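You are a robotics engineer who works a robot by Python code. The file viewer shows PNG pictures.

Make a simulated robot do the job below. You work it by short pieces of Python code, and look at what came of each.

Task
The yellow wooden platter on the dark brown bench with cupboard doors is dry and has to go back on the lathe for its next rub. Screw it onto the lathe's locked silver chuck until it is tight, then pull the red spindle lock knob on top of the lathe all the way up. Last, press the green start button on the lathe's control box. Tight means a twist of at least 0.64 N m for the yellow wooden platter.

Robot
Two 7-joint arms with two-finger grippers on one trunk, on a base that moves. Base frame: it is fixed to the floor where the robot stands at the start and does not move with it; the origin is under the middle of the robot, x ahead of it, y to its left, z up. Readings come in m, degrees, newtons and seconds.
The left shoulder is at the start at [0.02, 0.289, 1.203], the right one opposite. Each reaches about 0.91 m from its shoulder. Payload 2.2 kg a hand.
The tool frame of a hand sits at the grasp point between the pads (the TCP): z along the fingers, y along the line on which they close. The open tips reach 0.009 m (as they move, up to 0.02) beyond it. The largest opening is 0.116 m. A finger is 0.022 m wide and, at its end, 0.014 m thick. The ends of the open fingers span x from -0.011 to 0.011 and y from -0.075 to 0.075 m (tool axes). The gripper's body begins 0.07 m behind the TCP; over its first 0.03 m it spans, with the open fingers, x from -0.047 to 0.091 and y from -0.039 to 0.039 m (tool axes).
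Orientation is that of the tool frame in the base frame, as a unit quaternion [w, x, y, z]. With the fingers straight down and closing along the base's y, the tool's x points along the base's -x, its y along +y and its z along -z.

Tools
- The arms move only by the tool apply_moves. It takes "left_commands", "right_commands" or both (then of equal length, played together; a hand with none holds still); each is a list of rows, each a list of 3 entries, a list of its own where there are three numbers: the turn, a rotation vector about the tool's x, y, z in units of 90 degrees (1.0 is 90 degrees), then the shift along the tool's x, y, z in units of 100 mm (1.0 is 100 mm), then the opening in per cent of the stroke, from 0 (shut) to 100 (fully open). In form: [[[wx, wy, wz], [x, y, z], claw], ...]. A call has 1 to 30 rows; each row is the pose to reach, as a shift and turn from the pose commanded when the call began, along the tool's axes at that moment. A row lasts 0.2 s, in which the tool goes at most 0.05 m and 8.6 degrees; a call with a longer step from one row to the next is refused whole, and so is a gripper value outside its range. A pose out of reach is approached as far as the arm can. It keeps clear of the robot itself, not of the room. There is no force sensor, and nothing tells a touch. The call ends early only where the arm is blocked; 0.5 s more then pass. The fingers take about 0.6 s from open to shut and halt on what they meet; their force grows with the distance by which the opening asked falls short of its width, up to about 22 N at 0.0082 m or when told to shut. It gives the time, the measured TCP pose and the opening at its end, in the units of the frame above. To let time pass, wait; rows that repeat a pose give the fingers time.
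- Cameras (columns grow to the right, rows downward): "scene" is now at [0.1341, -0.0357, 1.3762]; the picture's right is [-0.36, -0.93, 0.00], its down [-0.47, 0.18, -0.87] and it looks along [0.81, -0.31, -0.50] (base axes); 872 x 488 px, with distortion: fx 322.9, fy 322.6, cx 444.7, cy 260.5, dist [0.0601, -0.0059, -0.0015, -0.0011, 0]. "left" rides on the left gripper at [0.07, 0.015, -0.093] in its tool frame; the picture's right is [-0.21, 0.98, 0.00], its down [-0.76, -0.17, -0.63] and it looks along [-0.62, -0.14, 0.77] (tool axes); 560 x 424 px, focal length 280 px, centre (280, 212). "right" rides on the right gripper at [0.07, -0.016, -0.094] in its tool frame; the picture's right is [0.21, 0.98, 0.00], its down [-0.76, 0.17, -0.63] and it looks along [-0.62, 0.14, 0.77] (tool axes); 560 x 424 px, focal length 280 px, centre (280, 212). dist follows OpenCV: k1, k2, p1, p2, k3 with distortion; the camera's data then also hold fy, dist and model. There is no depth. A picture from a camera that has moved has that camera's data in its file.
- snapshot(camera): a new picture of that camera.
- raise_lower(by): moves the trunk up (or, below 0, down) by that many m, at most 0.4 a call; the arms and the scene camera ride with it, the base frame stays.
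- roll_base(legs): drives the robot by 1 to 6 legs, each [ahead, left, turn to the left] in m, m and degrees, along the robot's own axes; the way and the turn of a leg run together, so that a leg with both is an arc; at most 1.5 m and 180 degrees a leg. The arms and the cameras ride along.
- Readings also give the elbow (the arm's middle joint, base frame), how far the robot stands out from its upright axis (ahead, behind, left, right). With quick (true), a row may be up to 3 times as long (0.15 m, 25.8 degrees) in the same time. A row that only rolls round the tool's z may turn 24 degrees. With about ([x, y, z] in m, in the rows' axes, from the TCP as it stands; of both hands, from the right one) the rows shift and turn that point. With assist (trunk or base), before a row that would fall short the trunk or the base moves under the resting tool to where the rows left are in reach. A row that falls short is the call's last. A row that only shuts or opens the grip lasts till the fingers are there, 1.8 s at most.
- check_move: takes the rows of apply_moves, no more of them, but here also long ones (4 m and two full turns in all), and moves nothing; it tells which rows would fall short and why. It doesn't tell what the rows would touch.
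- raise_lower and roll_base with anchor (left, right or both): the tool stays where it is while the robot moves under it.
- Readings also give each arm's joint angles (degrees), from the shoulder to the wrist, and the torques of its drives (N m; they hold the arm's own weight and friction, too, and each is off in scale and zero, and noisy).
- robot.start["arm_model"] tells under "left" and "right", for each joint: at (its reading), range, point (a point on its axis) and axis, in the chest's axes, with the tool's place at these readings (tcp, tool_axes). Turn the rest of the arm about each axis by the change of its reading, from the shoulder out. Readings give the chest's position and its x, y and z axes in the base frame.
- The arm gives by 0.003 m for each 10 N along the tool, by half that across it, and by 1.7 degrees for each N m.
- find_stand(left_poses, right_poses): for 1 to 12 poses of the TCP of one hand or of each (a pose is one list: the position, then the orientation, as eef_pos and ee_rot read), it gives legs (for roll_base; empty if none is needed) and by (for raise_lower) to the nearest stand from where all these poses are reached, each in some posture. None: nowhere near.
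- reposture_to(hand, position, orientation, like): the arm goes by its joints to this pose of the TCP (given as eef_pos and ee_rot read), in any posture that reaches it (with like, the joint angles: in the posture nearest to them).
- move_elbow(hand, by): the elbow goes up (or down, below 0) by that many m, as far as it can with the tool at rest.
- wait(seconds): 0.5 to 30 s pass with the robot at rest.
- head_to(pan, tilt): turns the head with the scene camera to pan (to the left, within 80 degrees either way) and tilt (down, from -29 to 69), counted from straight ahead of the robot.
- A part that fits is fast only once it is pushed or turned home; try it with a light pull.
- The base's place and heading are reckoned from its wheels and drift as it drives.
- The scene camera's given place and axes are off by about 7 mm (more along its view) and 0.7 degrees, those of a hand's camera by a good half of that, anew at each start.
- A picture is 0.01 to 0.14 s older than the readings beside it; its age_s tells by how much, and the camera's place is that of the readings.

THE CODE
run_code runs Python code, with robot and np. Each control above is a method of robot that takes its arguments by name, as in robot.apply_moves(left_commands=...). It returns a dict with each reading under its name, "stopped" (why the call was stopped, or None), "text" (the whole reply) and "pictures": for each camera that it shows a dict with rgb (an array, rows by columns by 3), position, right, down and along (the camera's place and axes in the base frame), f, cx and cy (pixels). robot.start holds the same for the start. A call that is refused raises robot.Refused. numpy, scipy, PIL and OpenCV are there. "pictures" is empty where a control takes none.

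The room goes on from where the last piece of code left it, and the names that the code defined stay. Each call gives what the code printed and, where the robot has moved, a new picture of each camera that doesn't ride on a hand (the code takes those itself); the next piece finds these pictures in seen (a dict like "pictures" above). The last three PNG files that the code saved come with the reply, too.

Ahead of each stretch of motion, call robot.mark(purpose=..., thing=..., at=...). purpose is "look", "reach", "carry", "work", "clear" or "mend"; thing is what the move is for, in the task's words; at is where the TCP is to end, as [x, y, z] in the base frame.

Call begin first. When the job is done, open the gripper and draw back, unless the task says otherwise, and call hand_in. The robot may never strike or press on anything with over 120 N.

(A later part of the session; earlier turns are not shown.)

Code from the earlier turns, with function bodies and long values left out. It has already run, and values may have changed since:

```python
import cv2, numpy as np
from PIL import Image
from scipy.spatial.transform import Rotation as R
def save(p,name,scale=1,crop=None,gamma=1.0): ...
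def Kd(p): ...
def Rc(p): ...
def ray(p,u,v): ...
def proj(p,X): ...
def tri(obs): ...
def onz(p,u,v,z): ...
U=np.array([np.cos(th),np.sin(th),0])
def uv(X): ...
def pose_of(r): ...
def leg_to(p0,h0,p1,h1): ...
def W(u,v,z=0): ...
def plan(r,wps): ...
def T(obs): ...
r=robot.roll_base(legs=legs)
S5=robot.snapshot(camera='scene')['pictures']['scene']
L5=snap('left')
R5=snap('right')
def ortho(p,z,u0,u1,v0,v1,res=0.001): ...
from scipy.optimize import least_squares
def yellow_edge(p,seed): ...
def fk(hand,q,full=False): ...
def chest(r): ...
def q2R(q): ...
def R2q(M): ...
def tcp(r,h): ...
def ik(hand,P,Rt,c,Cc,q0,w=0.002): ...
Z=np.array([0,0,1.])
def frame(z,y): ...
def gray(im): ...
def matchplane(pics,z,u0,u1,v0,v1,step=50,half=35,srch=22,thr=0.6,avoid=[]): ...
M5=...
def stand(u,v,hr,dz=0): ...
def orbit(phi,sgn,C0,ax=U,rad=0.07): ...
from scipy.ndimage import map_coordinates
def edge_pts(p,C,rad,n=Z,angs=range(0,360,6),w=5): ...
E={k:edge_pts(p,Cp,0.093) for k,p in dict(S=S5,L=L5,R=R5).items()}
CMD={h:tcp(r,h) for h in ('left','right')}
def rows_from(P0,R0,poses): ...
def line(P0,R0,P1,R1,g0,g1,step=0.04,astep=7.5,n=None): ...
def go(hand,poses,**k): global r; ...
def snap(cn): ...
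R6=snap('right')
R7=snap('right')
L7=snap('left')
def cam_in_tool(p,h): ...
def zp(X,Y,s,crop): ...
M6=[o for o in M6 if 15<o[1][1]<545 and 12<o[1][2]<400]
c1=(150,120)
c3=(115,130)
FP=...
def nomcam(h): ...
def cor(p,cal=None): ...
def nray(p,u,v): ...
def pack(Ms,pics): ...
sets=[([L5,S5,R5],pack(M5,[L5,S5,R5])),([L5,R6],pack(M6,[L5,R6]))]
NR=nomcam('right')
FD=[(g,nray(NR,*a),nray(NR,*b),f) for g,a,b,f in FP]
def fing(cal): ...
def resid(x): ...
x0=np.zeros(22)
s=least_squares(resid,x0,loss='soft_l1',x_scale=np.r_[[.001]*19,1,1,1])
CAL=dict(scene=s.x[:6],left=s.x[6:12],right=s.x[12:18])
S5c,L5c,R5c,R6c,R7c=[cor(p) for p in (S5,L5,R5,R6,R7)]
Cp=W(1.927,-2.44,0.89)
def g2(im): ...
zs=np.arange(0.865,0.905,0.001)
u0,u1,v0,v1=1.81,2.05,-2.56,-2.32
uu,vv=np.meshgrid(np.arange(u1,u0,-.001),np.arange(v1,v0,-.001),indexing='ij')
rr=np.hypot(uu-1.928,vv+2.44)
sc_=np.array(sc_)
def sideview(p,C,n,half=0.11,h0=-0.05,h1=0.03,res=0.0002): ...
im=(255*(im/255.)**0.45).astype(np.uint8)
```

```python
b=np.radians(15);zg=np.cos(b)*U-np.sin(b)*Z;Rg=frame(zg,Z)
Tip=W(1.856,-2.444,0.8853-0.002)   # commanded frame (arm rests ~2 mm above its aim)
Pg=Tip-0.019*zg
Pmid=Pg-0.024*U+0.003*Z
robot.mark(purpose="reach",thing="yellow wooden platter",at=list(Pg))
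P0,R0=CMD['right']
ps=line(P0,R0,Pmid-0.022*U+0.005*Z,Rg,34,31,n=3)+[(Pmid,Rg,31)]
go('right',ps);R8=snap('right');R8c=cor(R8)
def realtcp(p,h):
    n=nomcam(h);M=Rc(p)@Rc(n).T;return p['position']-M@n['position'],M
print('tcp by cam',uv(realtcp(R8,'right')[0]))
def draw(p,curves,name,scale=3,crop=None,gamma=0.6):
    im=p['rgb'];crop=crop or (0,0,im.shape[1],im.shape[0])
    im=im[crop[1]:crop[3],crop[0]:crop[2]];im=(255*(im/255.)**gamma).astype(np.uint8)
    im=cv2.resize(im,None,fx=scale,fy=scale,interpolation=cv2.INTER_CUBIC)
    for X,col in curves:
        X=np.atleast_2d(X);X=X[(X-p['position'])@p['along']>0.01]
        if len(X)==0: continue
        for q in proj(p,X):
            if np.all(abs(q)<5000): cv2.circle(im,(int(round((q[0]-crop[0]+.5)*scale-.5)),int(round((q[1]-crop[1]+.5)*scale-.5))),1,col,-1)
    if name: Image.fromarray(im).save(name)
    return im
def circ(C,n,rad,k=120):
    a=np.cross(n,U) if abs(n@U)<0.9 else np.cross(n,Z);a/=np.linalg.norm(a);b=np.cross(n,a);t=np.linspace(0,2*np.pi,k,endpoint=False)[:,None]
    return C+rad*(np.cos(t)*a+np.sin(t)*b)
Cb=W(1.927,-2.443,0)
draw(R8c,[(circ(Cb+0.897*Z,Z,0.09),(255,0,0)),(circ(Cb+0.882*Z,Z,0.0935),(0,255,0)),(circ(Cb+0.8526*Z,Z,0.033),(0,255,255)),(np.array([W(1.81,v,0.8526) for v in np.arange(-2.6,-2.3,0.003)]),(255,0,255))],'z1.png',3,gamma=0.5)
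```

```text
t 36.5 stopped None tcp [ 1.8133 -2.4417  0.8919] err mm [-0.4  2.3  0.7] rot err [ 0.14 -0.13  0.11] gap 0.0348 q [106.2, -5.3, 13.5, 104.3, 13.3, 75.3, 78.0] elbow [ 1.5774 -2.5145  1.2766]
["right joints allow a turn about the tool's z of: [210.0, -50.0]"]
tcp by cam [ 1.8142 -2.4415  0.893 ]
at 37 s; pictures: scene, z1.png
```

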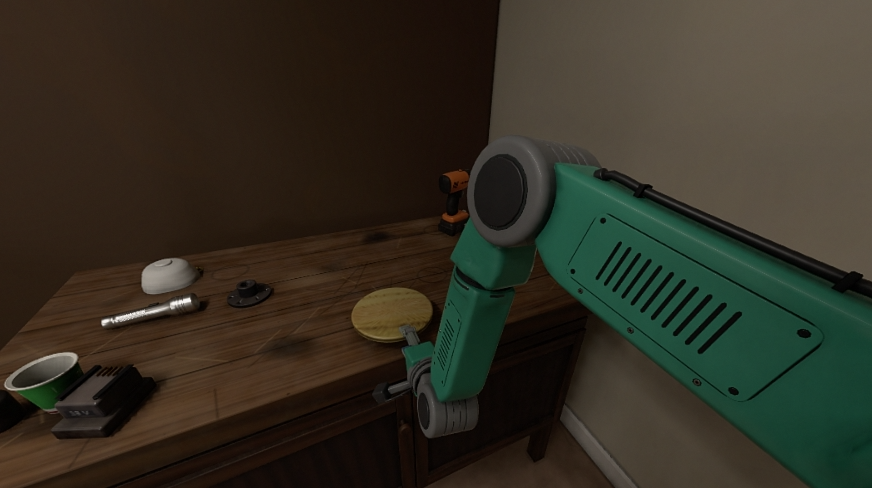

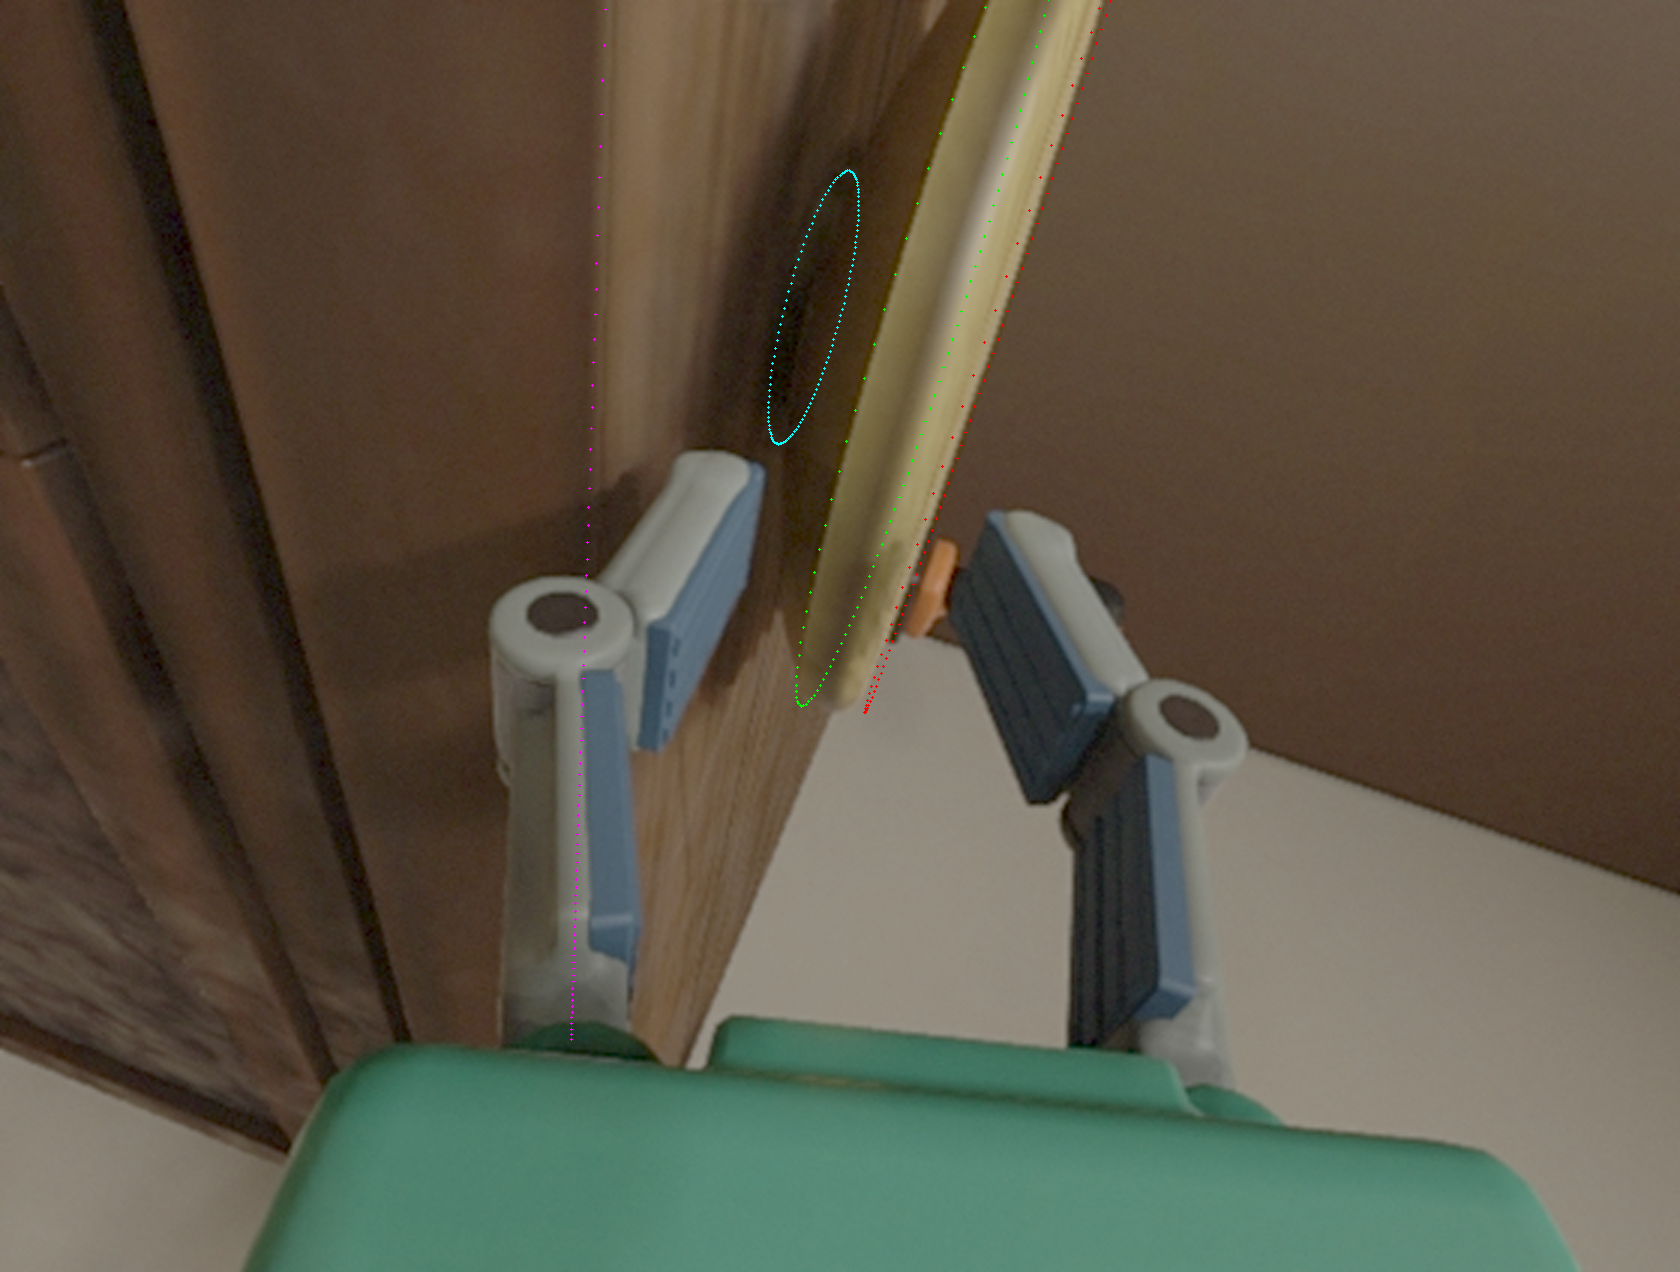

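```python
ps=[(Pmid+(Pg-Pmid)*0.55,Rg,31),(Pg,Rg,31),(Pg-0.001*Z,Rg,31),(Pg-0.001*Z,Rg,0)]
go('right',ps);R9=snap('right');R9c=cor(R9)
print('tcp by cam',uv(realtcp(R9,'right')[0]),r['right_joint torques'])
draw(R9c,[(circ(Cb+0.8965*Z,Z,0.09),(255,0,0)),(circ(Cb+0.882*Z,Z,0.0935),(0,255,0)),(circ(Cb+0.8526*Z,Z,0.033),(0,255,255))],'z1.png',3,gamma=0.5);
```

```text
t 38.0 stopped None tcp [ 1.8379 -2.4433  0.8892] err mm [0.3 0.7 2. ] rot err [ 0.14 -0.13  0.11] gap 0.0233 q [105.1, -4.8, 13.1, 99.2, 12.7, 71.3, 77.1] elbow [ 1.5804 -2.5218  1.2709]
["right joints allow a turn about the tool's z of: [210.0, -50.0]"]
tcp by cam [ 1.8386 -2.4444  0.8908] [22.09, 0.21, 1.52, -2.03, -0.36, 1.46, 0.09]
at 38 s; pictures: scene, z1.png
```

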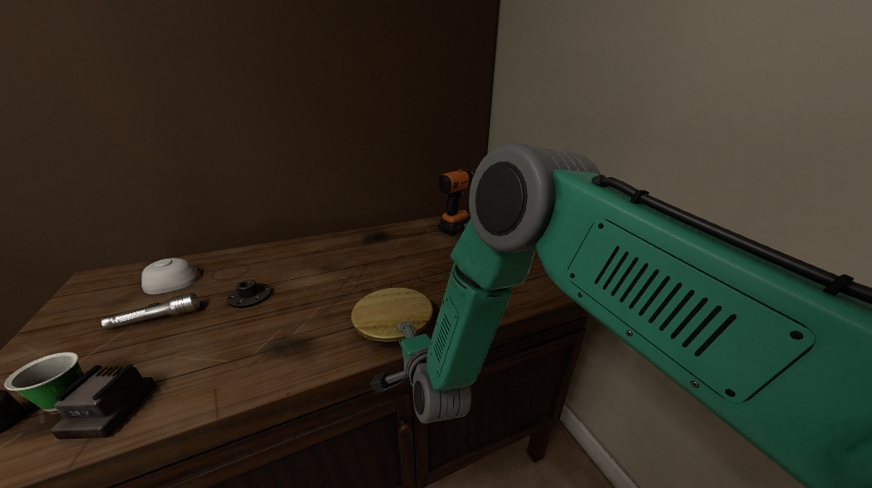

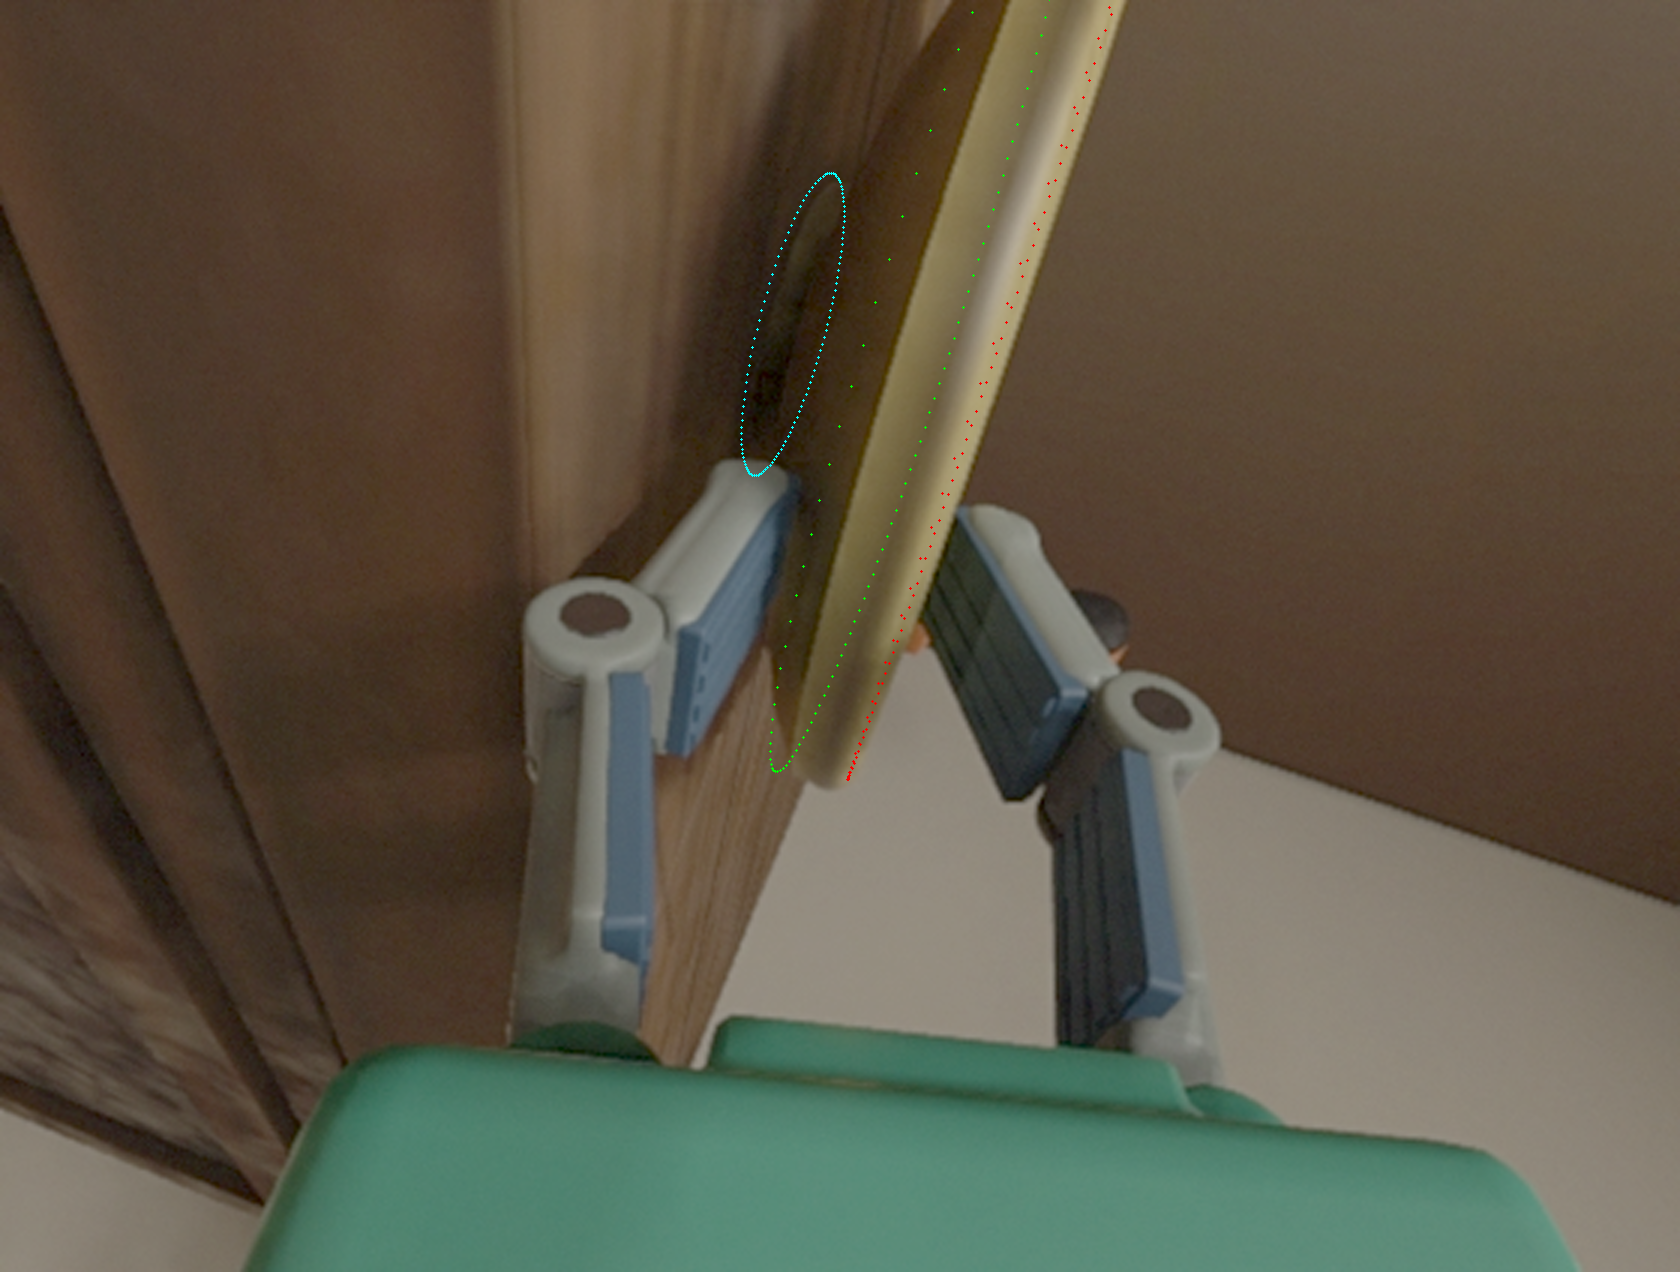

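```python
prof=np.array([(0.037,-0.0326),(0.103,-0.034),(0.158,-0.0125),(0.1635,-0.006),(0.162,0.008)])
def liftpose(th,clear,du):
    t=np.radians(th);low=np.min(prof[:,1]*np.cos(t)-prof[:,0]*np.sin(t))
    Tp=W(1.856+du,-2.444,0.8823+(-low-0.034)+clear)
    bb=np.radians(15+th);z=np.cos(bb)*U-np.sin(bb)*Z
    M=frame(z,np.sin(bb)*U+np.cos(bb)*Z);return (Tp-0.019*z,M,0)
robot.mark(purpose="carry",thing="yellow wooden platter",at=list(liftpose(90,0.15,-0.17)[0]))
ps=[liftpose(th,cl,du) for th,cl,du in [(3,0.002,0),(8,0.005,-0.001),(14,0.007,-0.004),(20,0.008,-0.008),(26,0.009,-0.014)]]
print(robot.check_move(right_commands=rows_from(*CMD['right'],ps+[liftpose(50,0.015,-0.06),liftpose(70,0.06,-0.12),liftpose(90,0.15,-0.17)]))['text'])
go('right',ps);R10=snap('right');R10c=cor(R10)
print(r['right_joint torques'])
save(np.hstack([R9['rgb'][:,130:430],R10['rgb'][:,130:430]]),'z1.png',2.7,gamma=0.6)
```

```text
every row is in reach
t 39.4 stopped None tcp [ 1.8258 -2.4422  0.9504] err mm [-1.8  1.8  0.1] rot err [ 0.17  0.02 -0.22] gap 0.022 q [125.8, -4.3, 14.1, 105.7, 29.9, 33.0, 65.9] elbow [ 1.5312 -2.5233  1.3898]
["right joints allow a turn about the tool's z of: [220.0, -50.0]"]
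[22.94, 1.98, 1.0, -4.93, -0.33, 1.37, 0.08]
at 39 s; pictures: scene, z1.png
```

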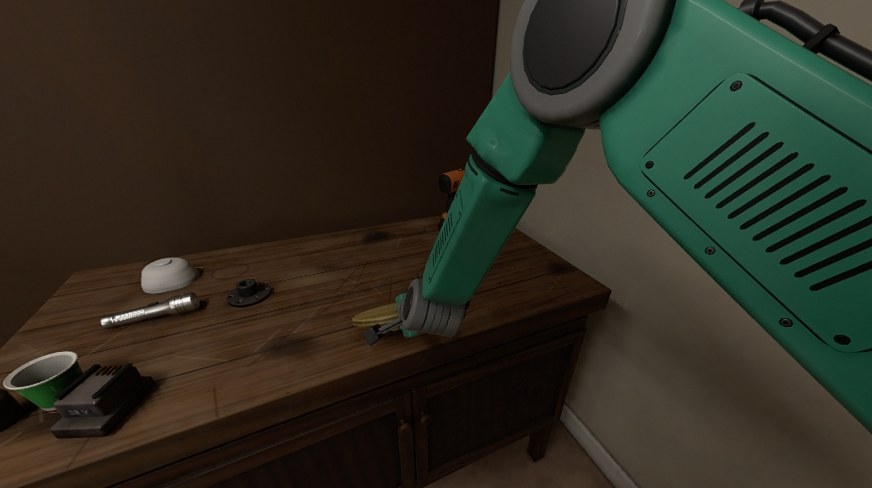

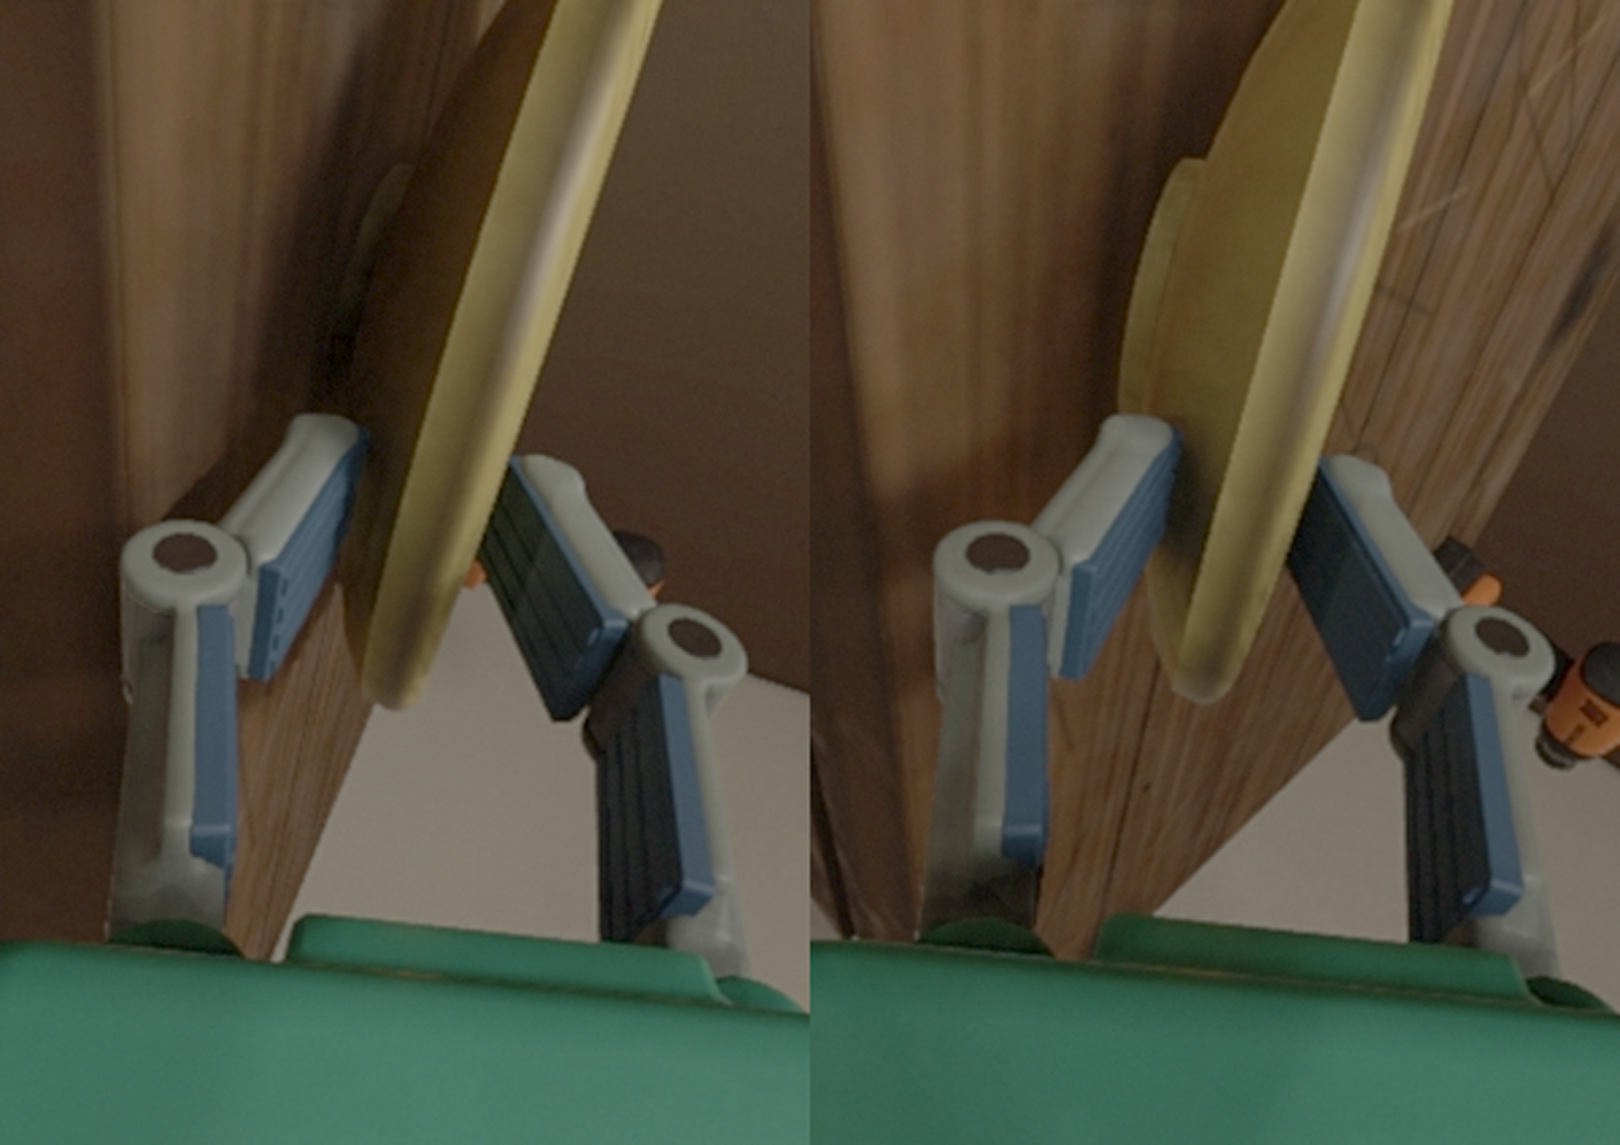

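```python
def liftpose2(th,clear,du,dl=3.3):
    t=np.radians(th+dl);low=np.min(prof[:,1]*np.cos(t)-prof[:,0]*np.sin(t))
    Tp=W(1.856+du,-2.444,0.8823+(-low-0.034)+clear)
    bb=np.radians(15+th);z=np.cos(bb)*U-np.sin(bb)*Z
    M=frame(z,np.sin(bb)*U+np.cos(bb)*Z);return (Tp-0.019*z,M,0)
print(uv(liftpose2(26,0,-0.014)[0]),uv(CMD['right'][0]))
ps=[liftpose2(th,cl,du) for th,cl,du in [(32,0.0005,-0.017),(39,0.0005,-0.021),(46,0.0005,-0.027),(53,0.0005,-0.035),(60,0.001,-0.046),(67,0.003,-0.060),(74,0.008,-0.075),(81,0.018,-0.09)]]
print(robot.check_move(right_commands=rows_from(*CMD['right'],ps))['text'])
go('right',ps);R11=snap('right');R11c=cor(R11)
print(r['right_joint torques'])
save(np.hstack([R10['rgb'][:,130:430],R11['rgb'][:,130:430]]),'z1.png',2.7,gamma=0.6)
```

```text
[ 1.8277 -2.444   0.949 ] [ 1.8277 -2.444   0.9503]
every row is in reach
t 42.3 stopped None tcp [ 1.7672 -2.4436  1.0513] err mm [-0.8  0.4  2.8] rot err [-0.05  0.12 -0.28] gap 0.0134 q [120.1, 18.9, 49.2, 79.9, 129.8, 73.4, -46.3] elbow [ 1.5395 -2.6529  1.3637]
["right joints allow a turn about the tool's z of: [240.0, -130.0]"]
[25.88, -0.85, 8.25, -3.9, 0.43, 0.39, 0.14]
at 42 s; pictures: scene, z1.png
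```

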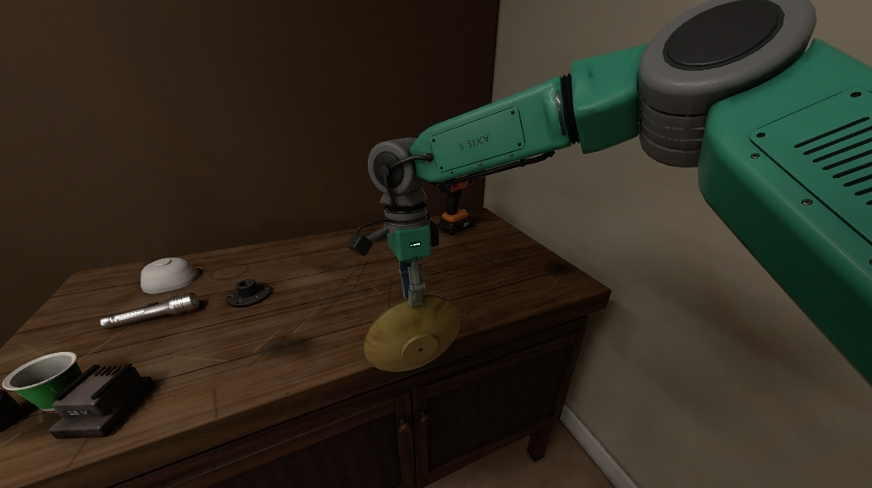

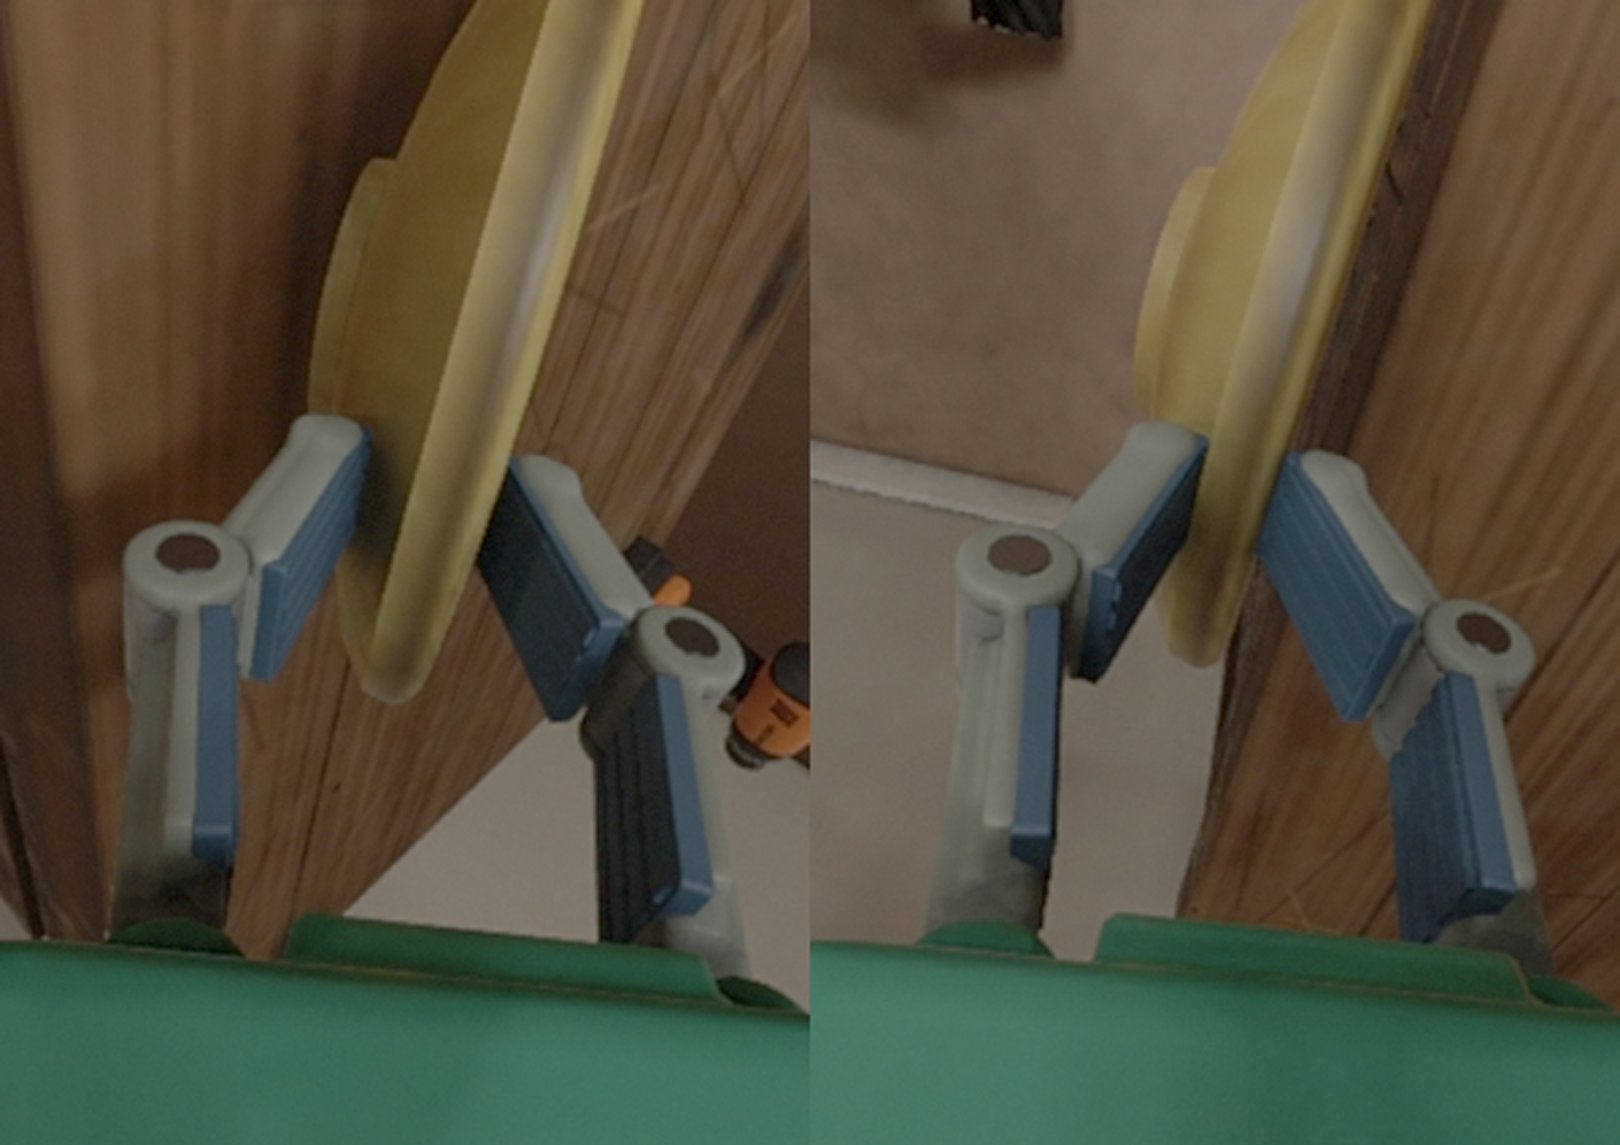

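```python
rr_=robot.snapshot(camera='right');print(rr_['text'][:600])
R12=snap('right');S12=snap('scene');L12=snap('left')
save(np.hstack([R11['rgb'][100:300,200:360],R12['rgb'][100:300,200:360]]),'z1.png',5,gamma=0.6)
save(S12,'z2.png',8,crop=(340,240,490,390),gamma=0.6)
save(L12,'z3.png',6,crop=(80,40,280,220),gamma=0.6)
```

```text
taken
at 42 s; pictures: z1.png, z2.png, z3.png
```

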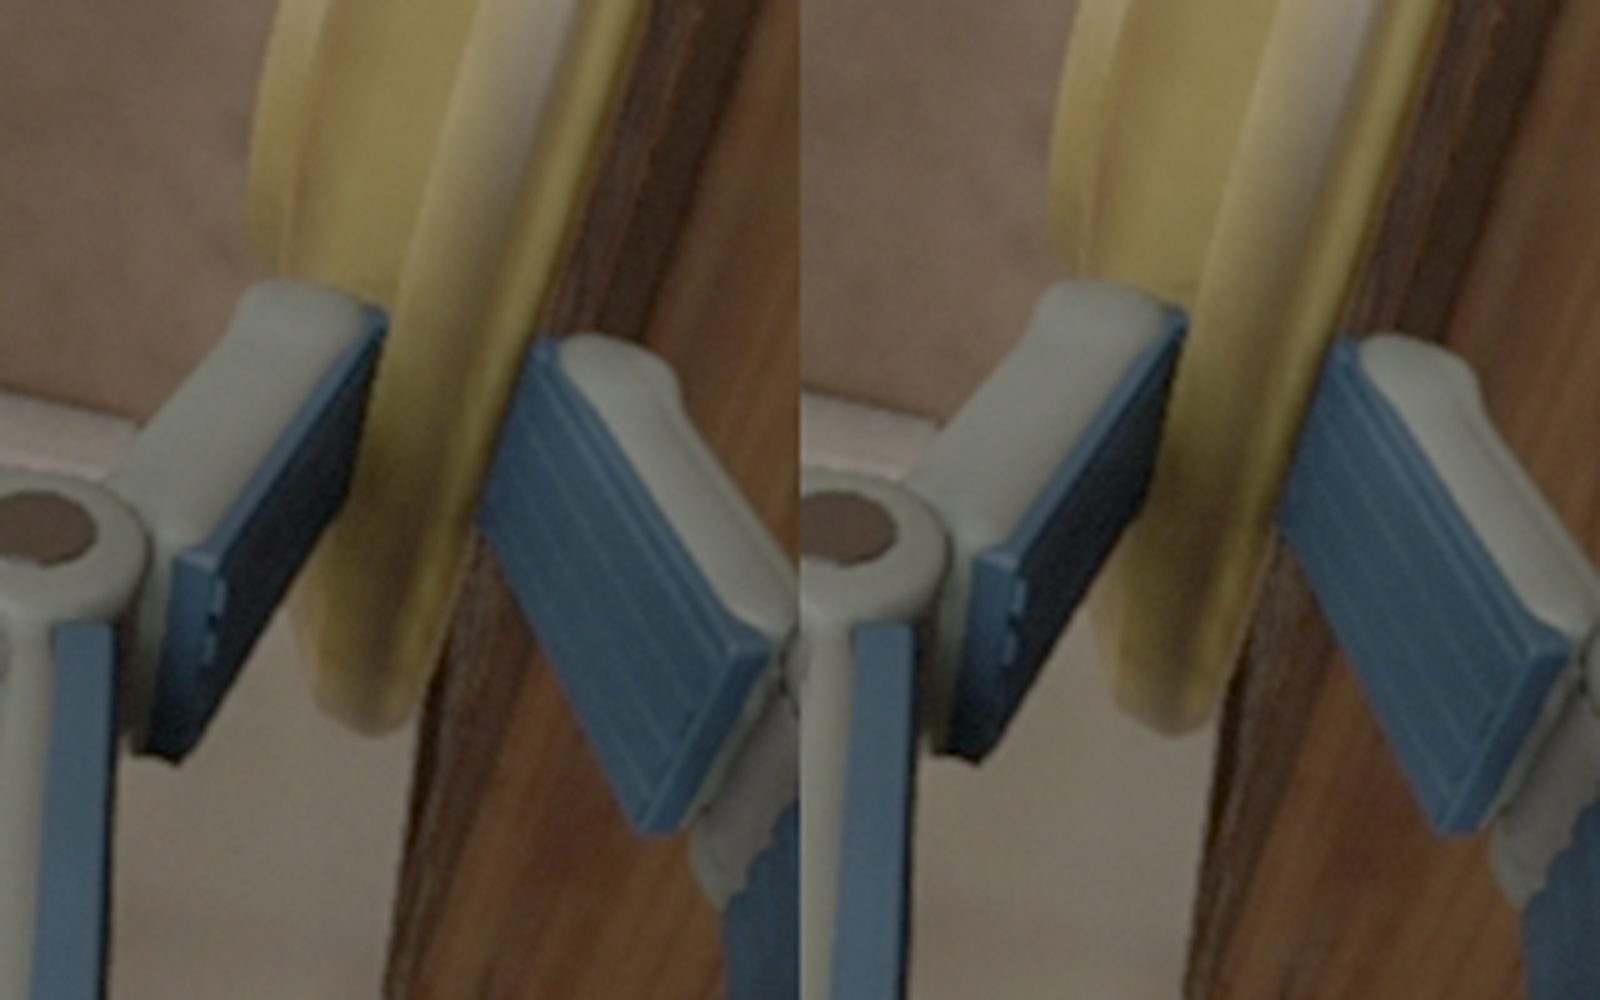

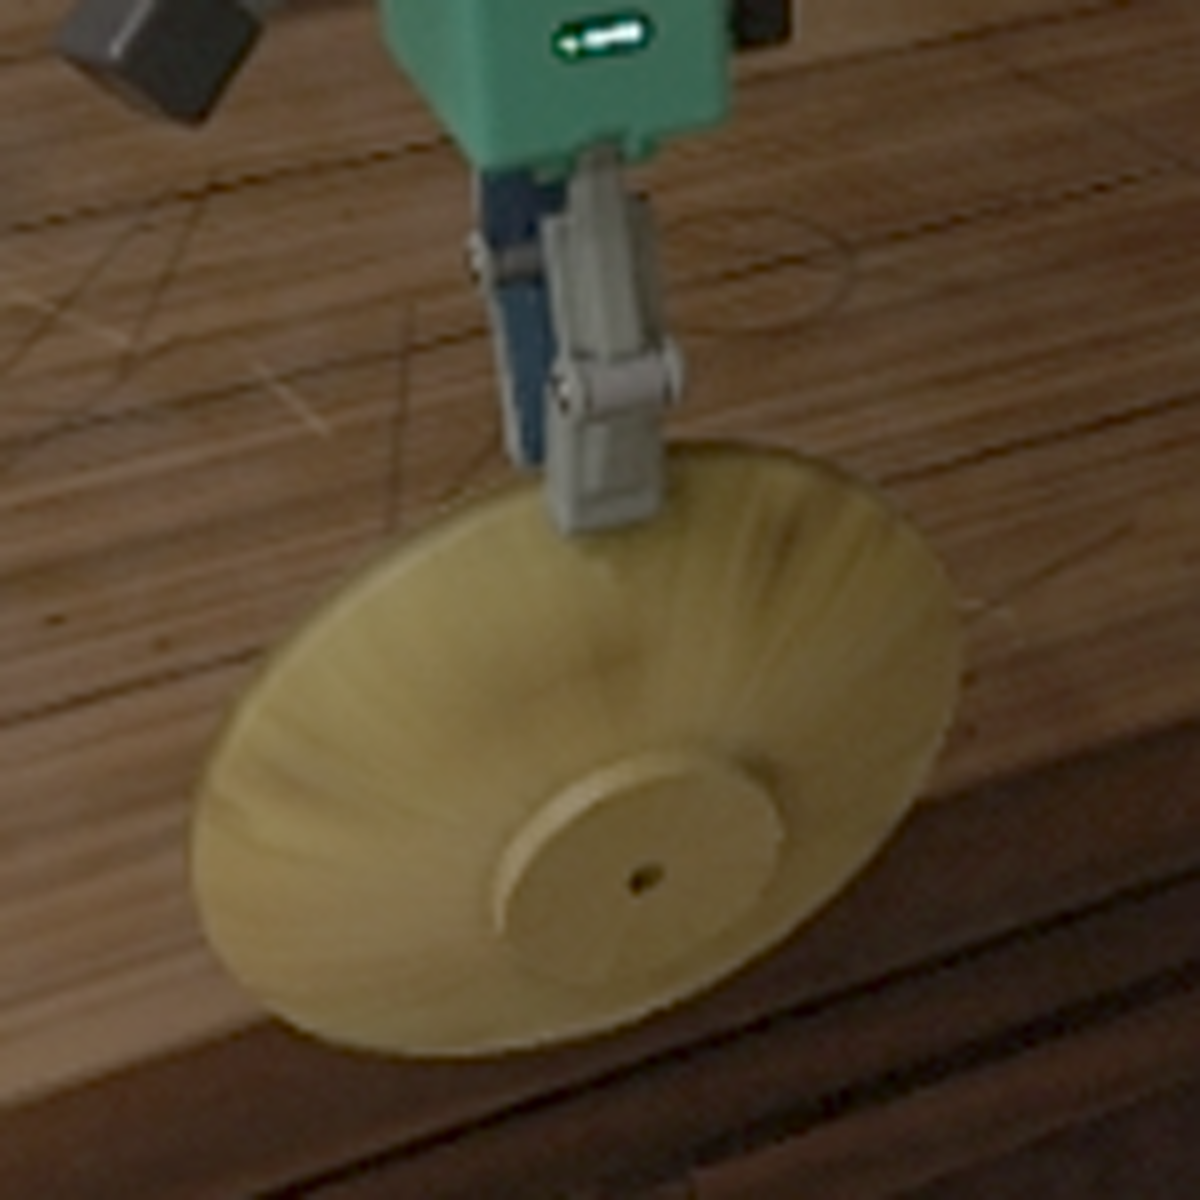

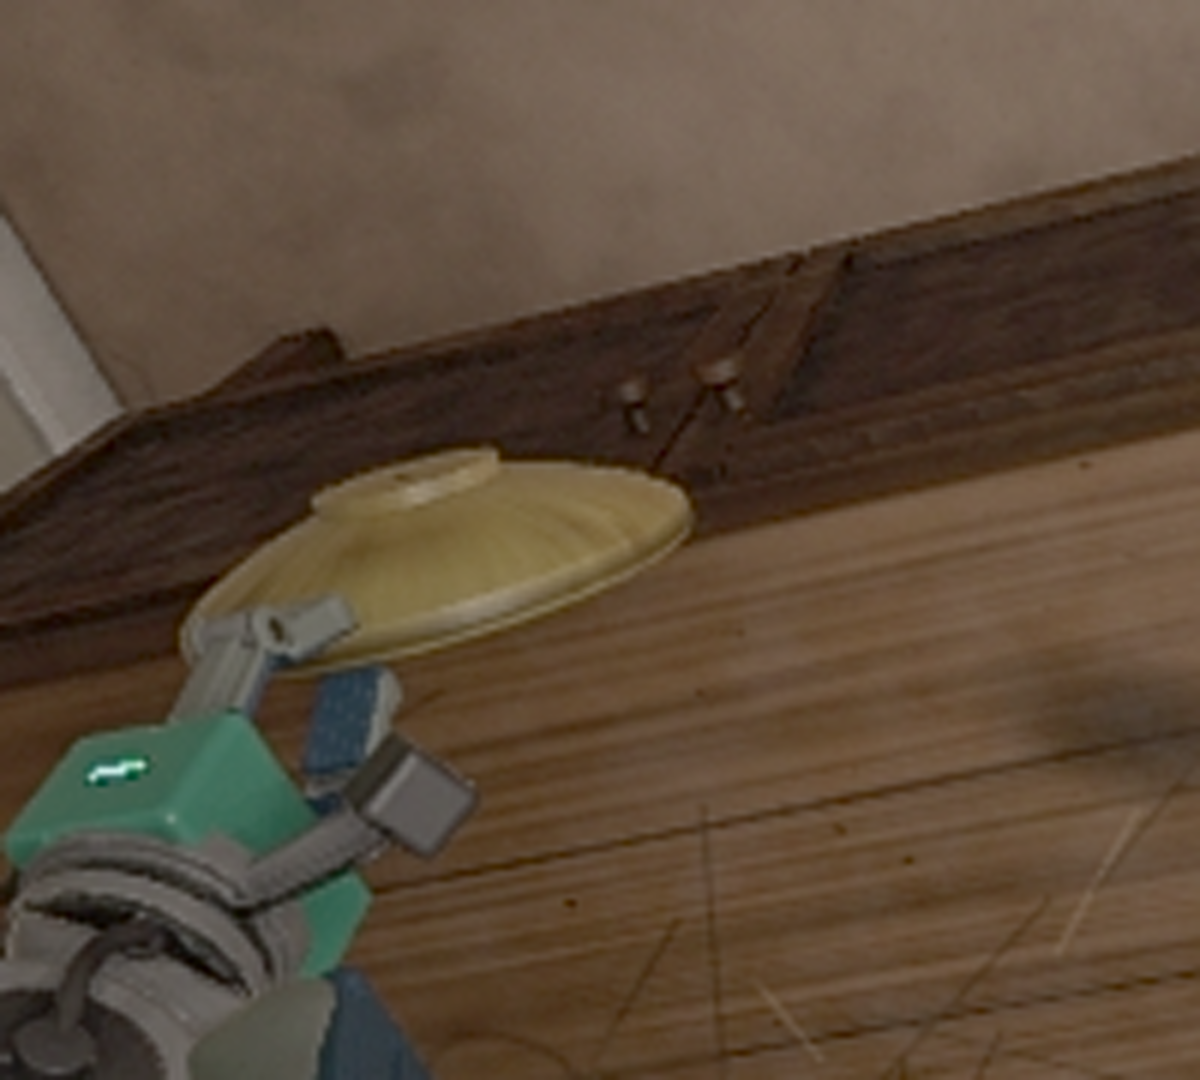

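```python
# platter model: origin at the hole (foot bottom centre), n toward the face. shape params
SH=dict(H=0.0445,Rr=0.0935,hc=0.030,rf=0.033,hf=0.0055,pw=1.8,ch=0.003,rc=0.0925)
def body_prof(S):
    t=np.linspace(0,1,12);rs=S['rf']+(S['rc']-S['rf'])*t
    hs=S['hf']+(S['hc']-S['hf'])*(rs**S['pw']-S['rf']**S['pw'])/(S['rc']**S['pw']-S['rf']**S['pw'])
    a=np.linspace(0,np.pi/2,4);ch=S['ch']
    return np.array(list(zip(rs,hs))+[(S['Rr'],S['hc']+0.003)]+[(S['Rr']-ch+ch*np.cos(x),S['H']-ch+ch*np.sin(x)) for x in a])
def pts_of(pr,C,n,k=180):
    return np.vstack([circ(C+h*n,n,r_,k) for r_,h in pr])
def part_pts(part,C,n,S):
    if part=='body': return pts_of(body_prof(S),C,n)
    if part=='foot': return pts_of([(S['rf'],0),(S['rf'],S['hf'])],C,n)
    if part=='crease': return pts_of([(S['rc'],S['hc'])],C,n)
    if part=='sole': return pts_of([(S['rf'],0)],C,n)
def fproj(p,X):
    c=(X-p['position'])@Rc(p);c=c[c[:,2]>0.02];x=c[:,0]/c[:,2];y=c[:,1]/c[:,2]
    if 'dist' in p:
        k1,k2,p1,p2,k3=p['dist'];r2=x*x+y*y;f=1+k1*r2+k2*r2*r2
        x,y=x*f+2*p1*x*y+p2*(r2+2*x*x),y*f+p1*(r2+2*y*y)+2*p2*x*y
    return np.stack([p['f']*x+p['cx'],p.get('fy',p['f'])*y+p['cy']],1)
def hull_samples(p,X,step):
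    q=fproj(p,X);h=q[cv2.convexHull(q.astype(np.float32),returnPoints=False)[:,0]];h=np.vstack([h,h[:1]])
    sl=np.r_[0,np.cumsum(np.linalg.norm(np.diff(h,axis=0),axis=1))];ss=np.arange(0,sl[-1],step)
    f=lambda s_:np.stack([np.interp(s_%sl[-1],sl,h[:,0]),np.interp(s_%sl[-1],sl,h[:,1])],1)
    e=f(ss);t=f(ss+1.5)-f(ss-1.5);t/=np.linalg.norm(t,axis=1)[:,None];nn=np.stack([t[:,1],-t[:,0]],1)
    nn*=np.sign(np.sum(nn*(e-h.mean(0)),1))[:,None];return e,nn
def find_edges(p,X,ok,w=4,step=4,chan='yel'):
    im=p['rgb'].astype(float);g=(im[...,0]+im[...,1])/2-im[...,2]+0.7*(im[...,1]-im[...,0]) if chan=='yel' else im.mean(2)
    e,nn=hull_samples(p,X,step);E_=[];N_=[];Hh,Ww=g.shape
    for a,n_ in zip(e,nn):
        if not(w+2<a[0]<Ww-w-2 and w+2<a[1]<Hh-w-2) or not ok(a,n_): continue
        s_=np.arange(-w,w+.01,0.1);t=np.array([-n_[1],n_[0]])
        v=np.mean([map_coordinates(g,[(a[1]+s_*n_[1]+k*t[1]),(a[0]+s_*n_[0]+k*t[0])],order=1) for k in (-1,0,1)],0)
        dv=np.gradient(cv2.GaussianBlur(v[:,None],(0,0),6,borderType=cv2.BORDER_REPLICATE)[:,0])
        i=dv.argmin() if chan=='yel' else abs(dv).argmax()
        if 3<i<len(s_)-4: E_.append(a+s_[i]*n_);N_.append(n_)
    return np.array(E_).reshape(-1,2),np.array(N_).reshape(-1,2)
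def supp(p,X,E_,N_): return np.sum(E_*N_,1)-(N_@fproj(p,X).T).max(1)
def nvec(n0,a,b):
    e1=np.cross(n0,[0.3,0.2,0.93]);e1/=np.linalg.norm(e1);e2=np.cross(n0,e1);n=n0+a*e1+b*e2;return n/np.linalg.norm(n)
S12c,L12c,R12c=cor(S12),cor(L12),cor(R12)
hole,e=tri([(S12c,*zp(645,878,8,(340,240))),(L12c,*zp(405,477,6,(80,40)))]);print(uv(hole),e)
n0=np.sin(np.radians(83))*U+np.cos(np.radians(83))*Z
def overlay(p,C,n,S,name,scale,crop=None,extra=[],gamma=0.6):
    im=draw(p,[],None,scale,crop,gamma);crop=crop or (0,0)
    def dot(q,col): cv2.circle(im,(int(round((q[0]-crop[0]+.5)*scale-.5)),int(round((q[1]-crop[1]+.5)*scale-.5))),1,col,-1)
    for part,col in (('body',(255,0,0)),('foot',(0,255,255)),('crease',(0,255,0))):
        for q in hull_samples(p,part_pts(part,C,n,S),2)[0]:
            if np.all(abs(q)<3000): dot(q,col)
    dot(fproj(p,C[None])[0],(255,0,255))
    for q in extra: dot(q,(255,255,255))
    if name: Image.fromarray(im).save(name)
    return im
overlay(R12c,hole,n0,SH,'z1.png',4,(180,0,420,300));overlay(S12c,hole,n0,SH,'z2.png',8,(350,280,470,385));overlay(L12c,hole,n0,SH,'z3.png',8,(100,100,210,165));
```

```text
[ 1.7435 -2.4478  0.939 ] [0.0008, 0.0008]
at 42 s; pictures: z1.png, z2.png, z3.png
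```

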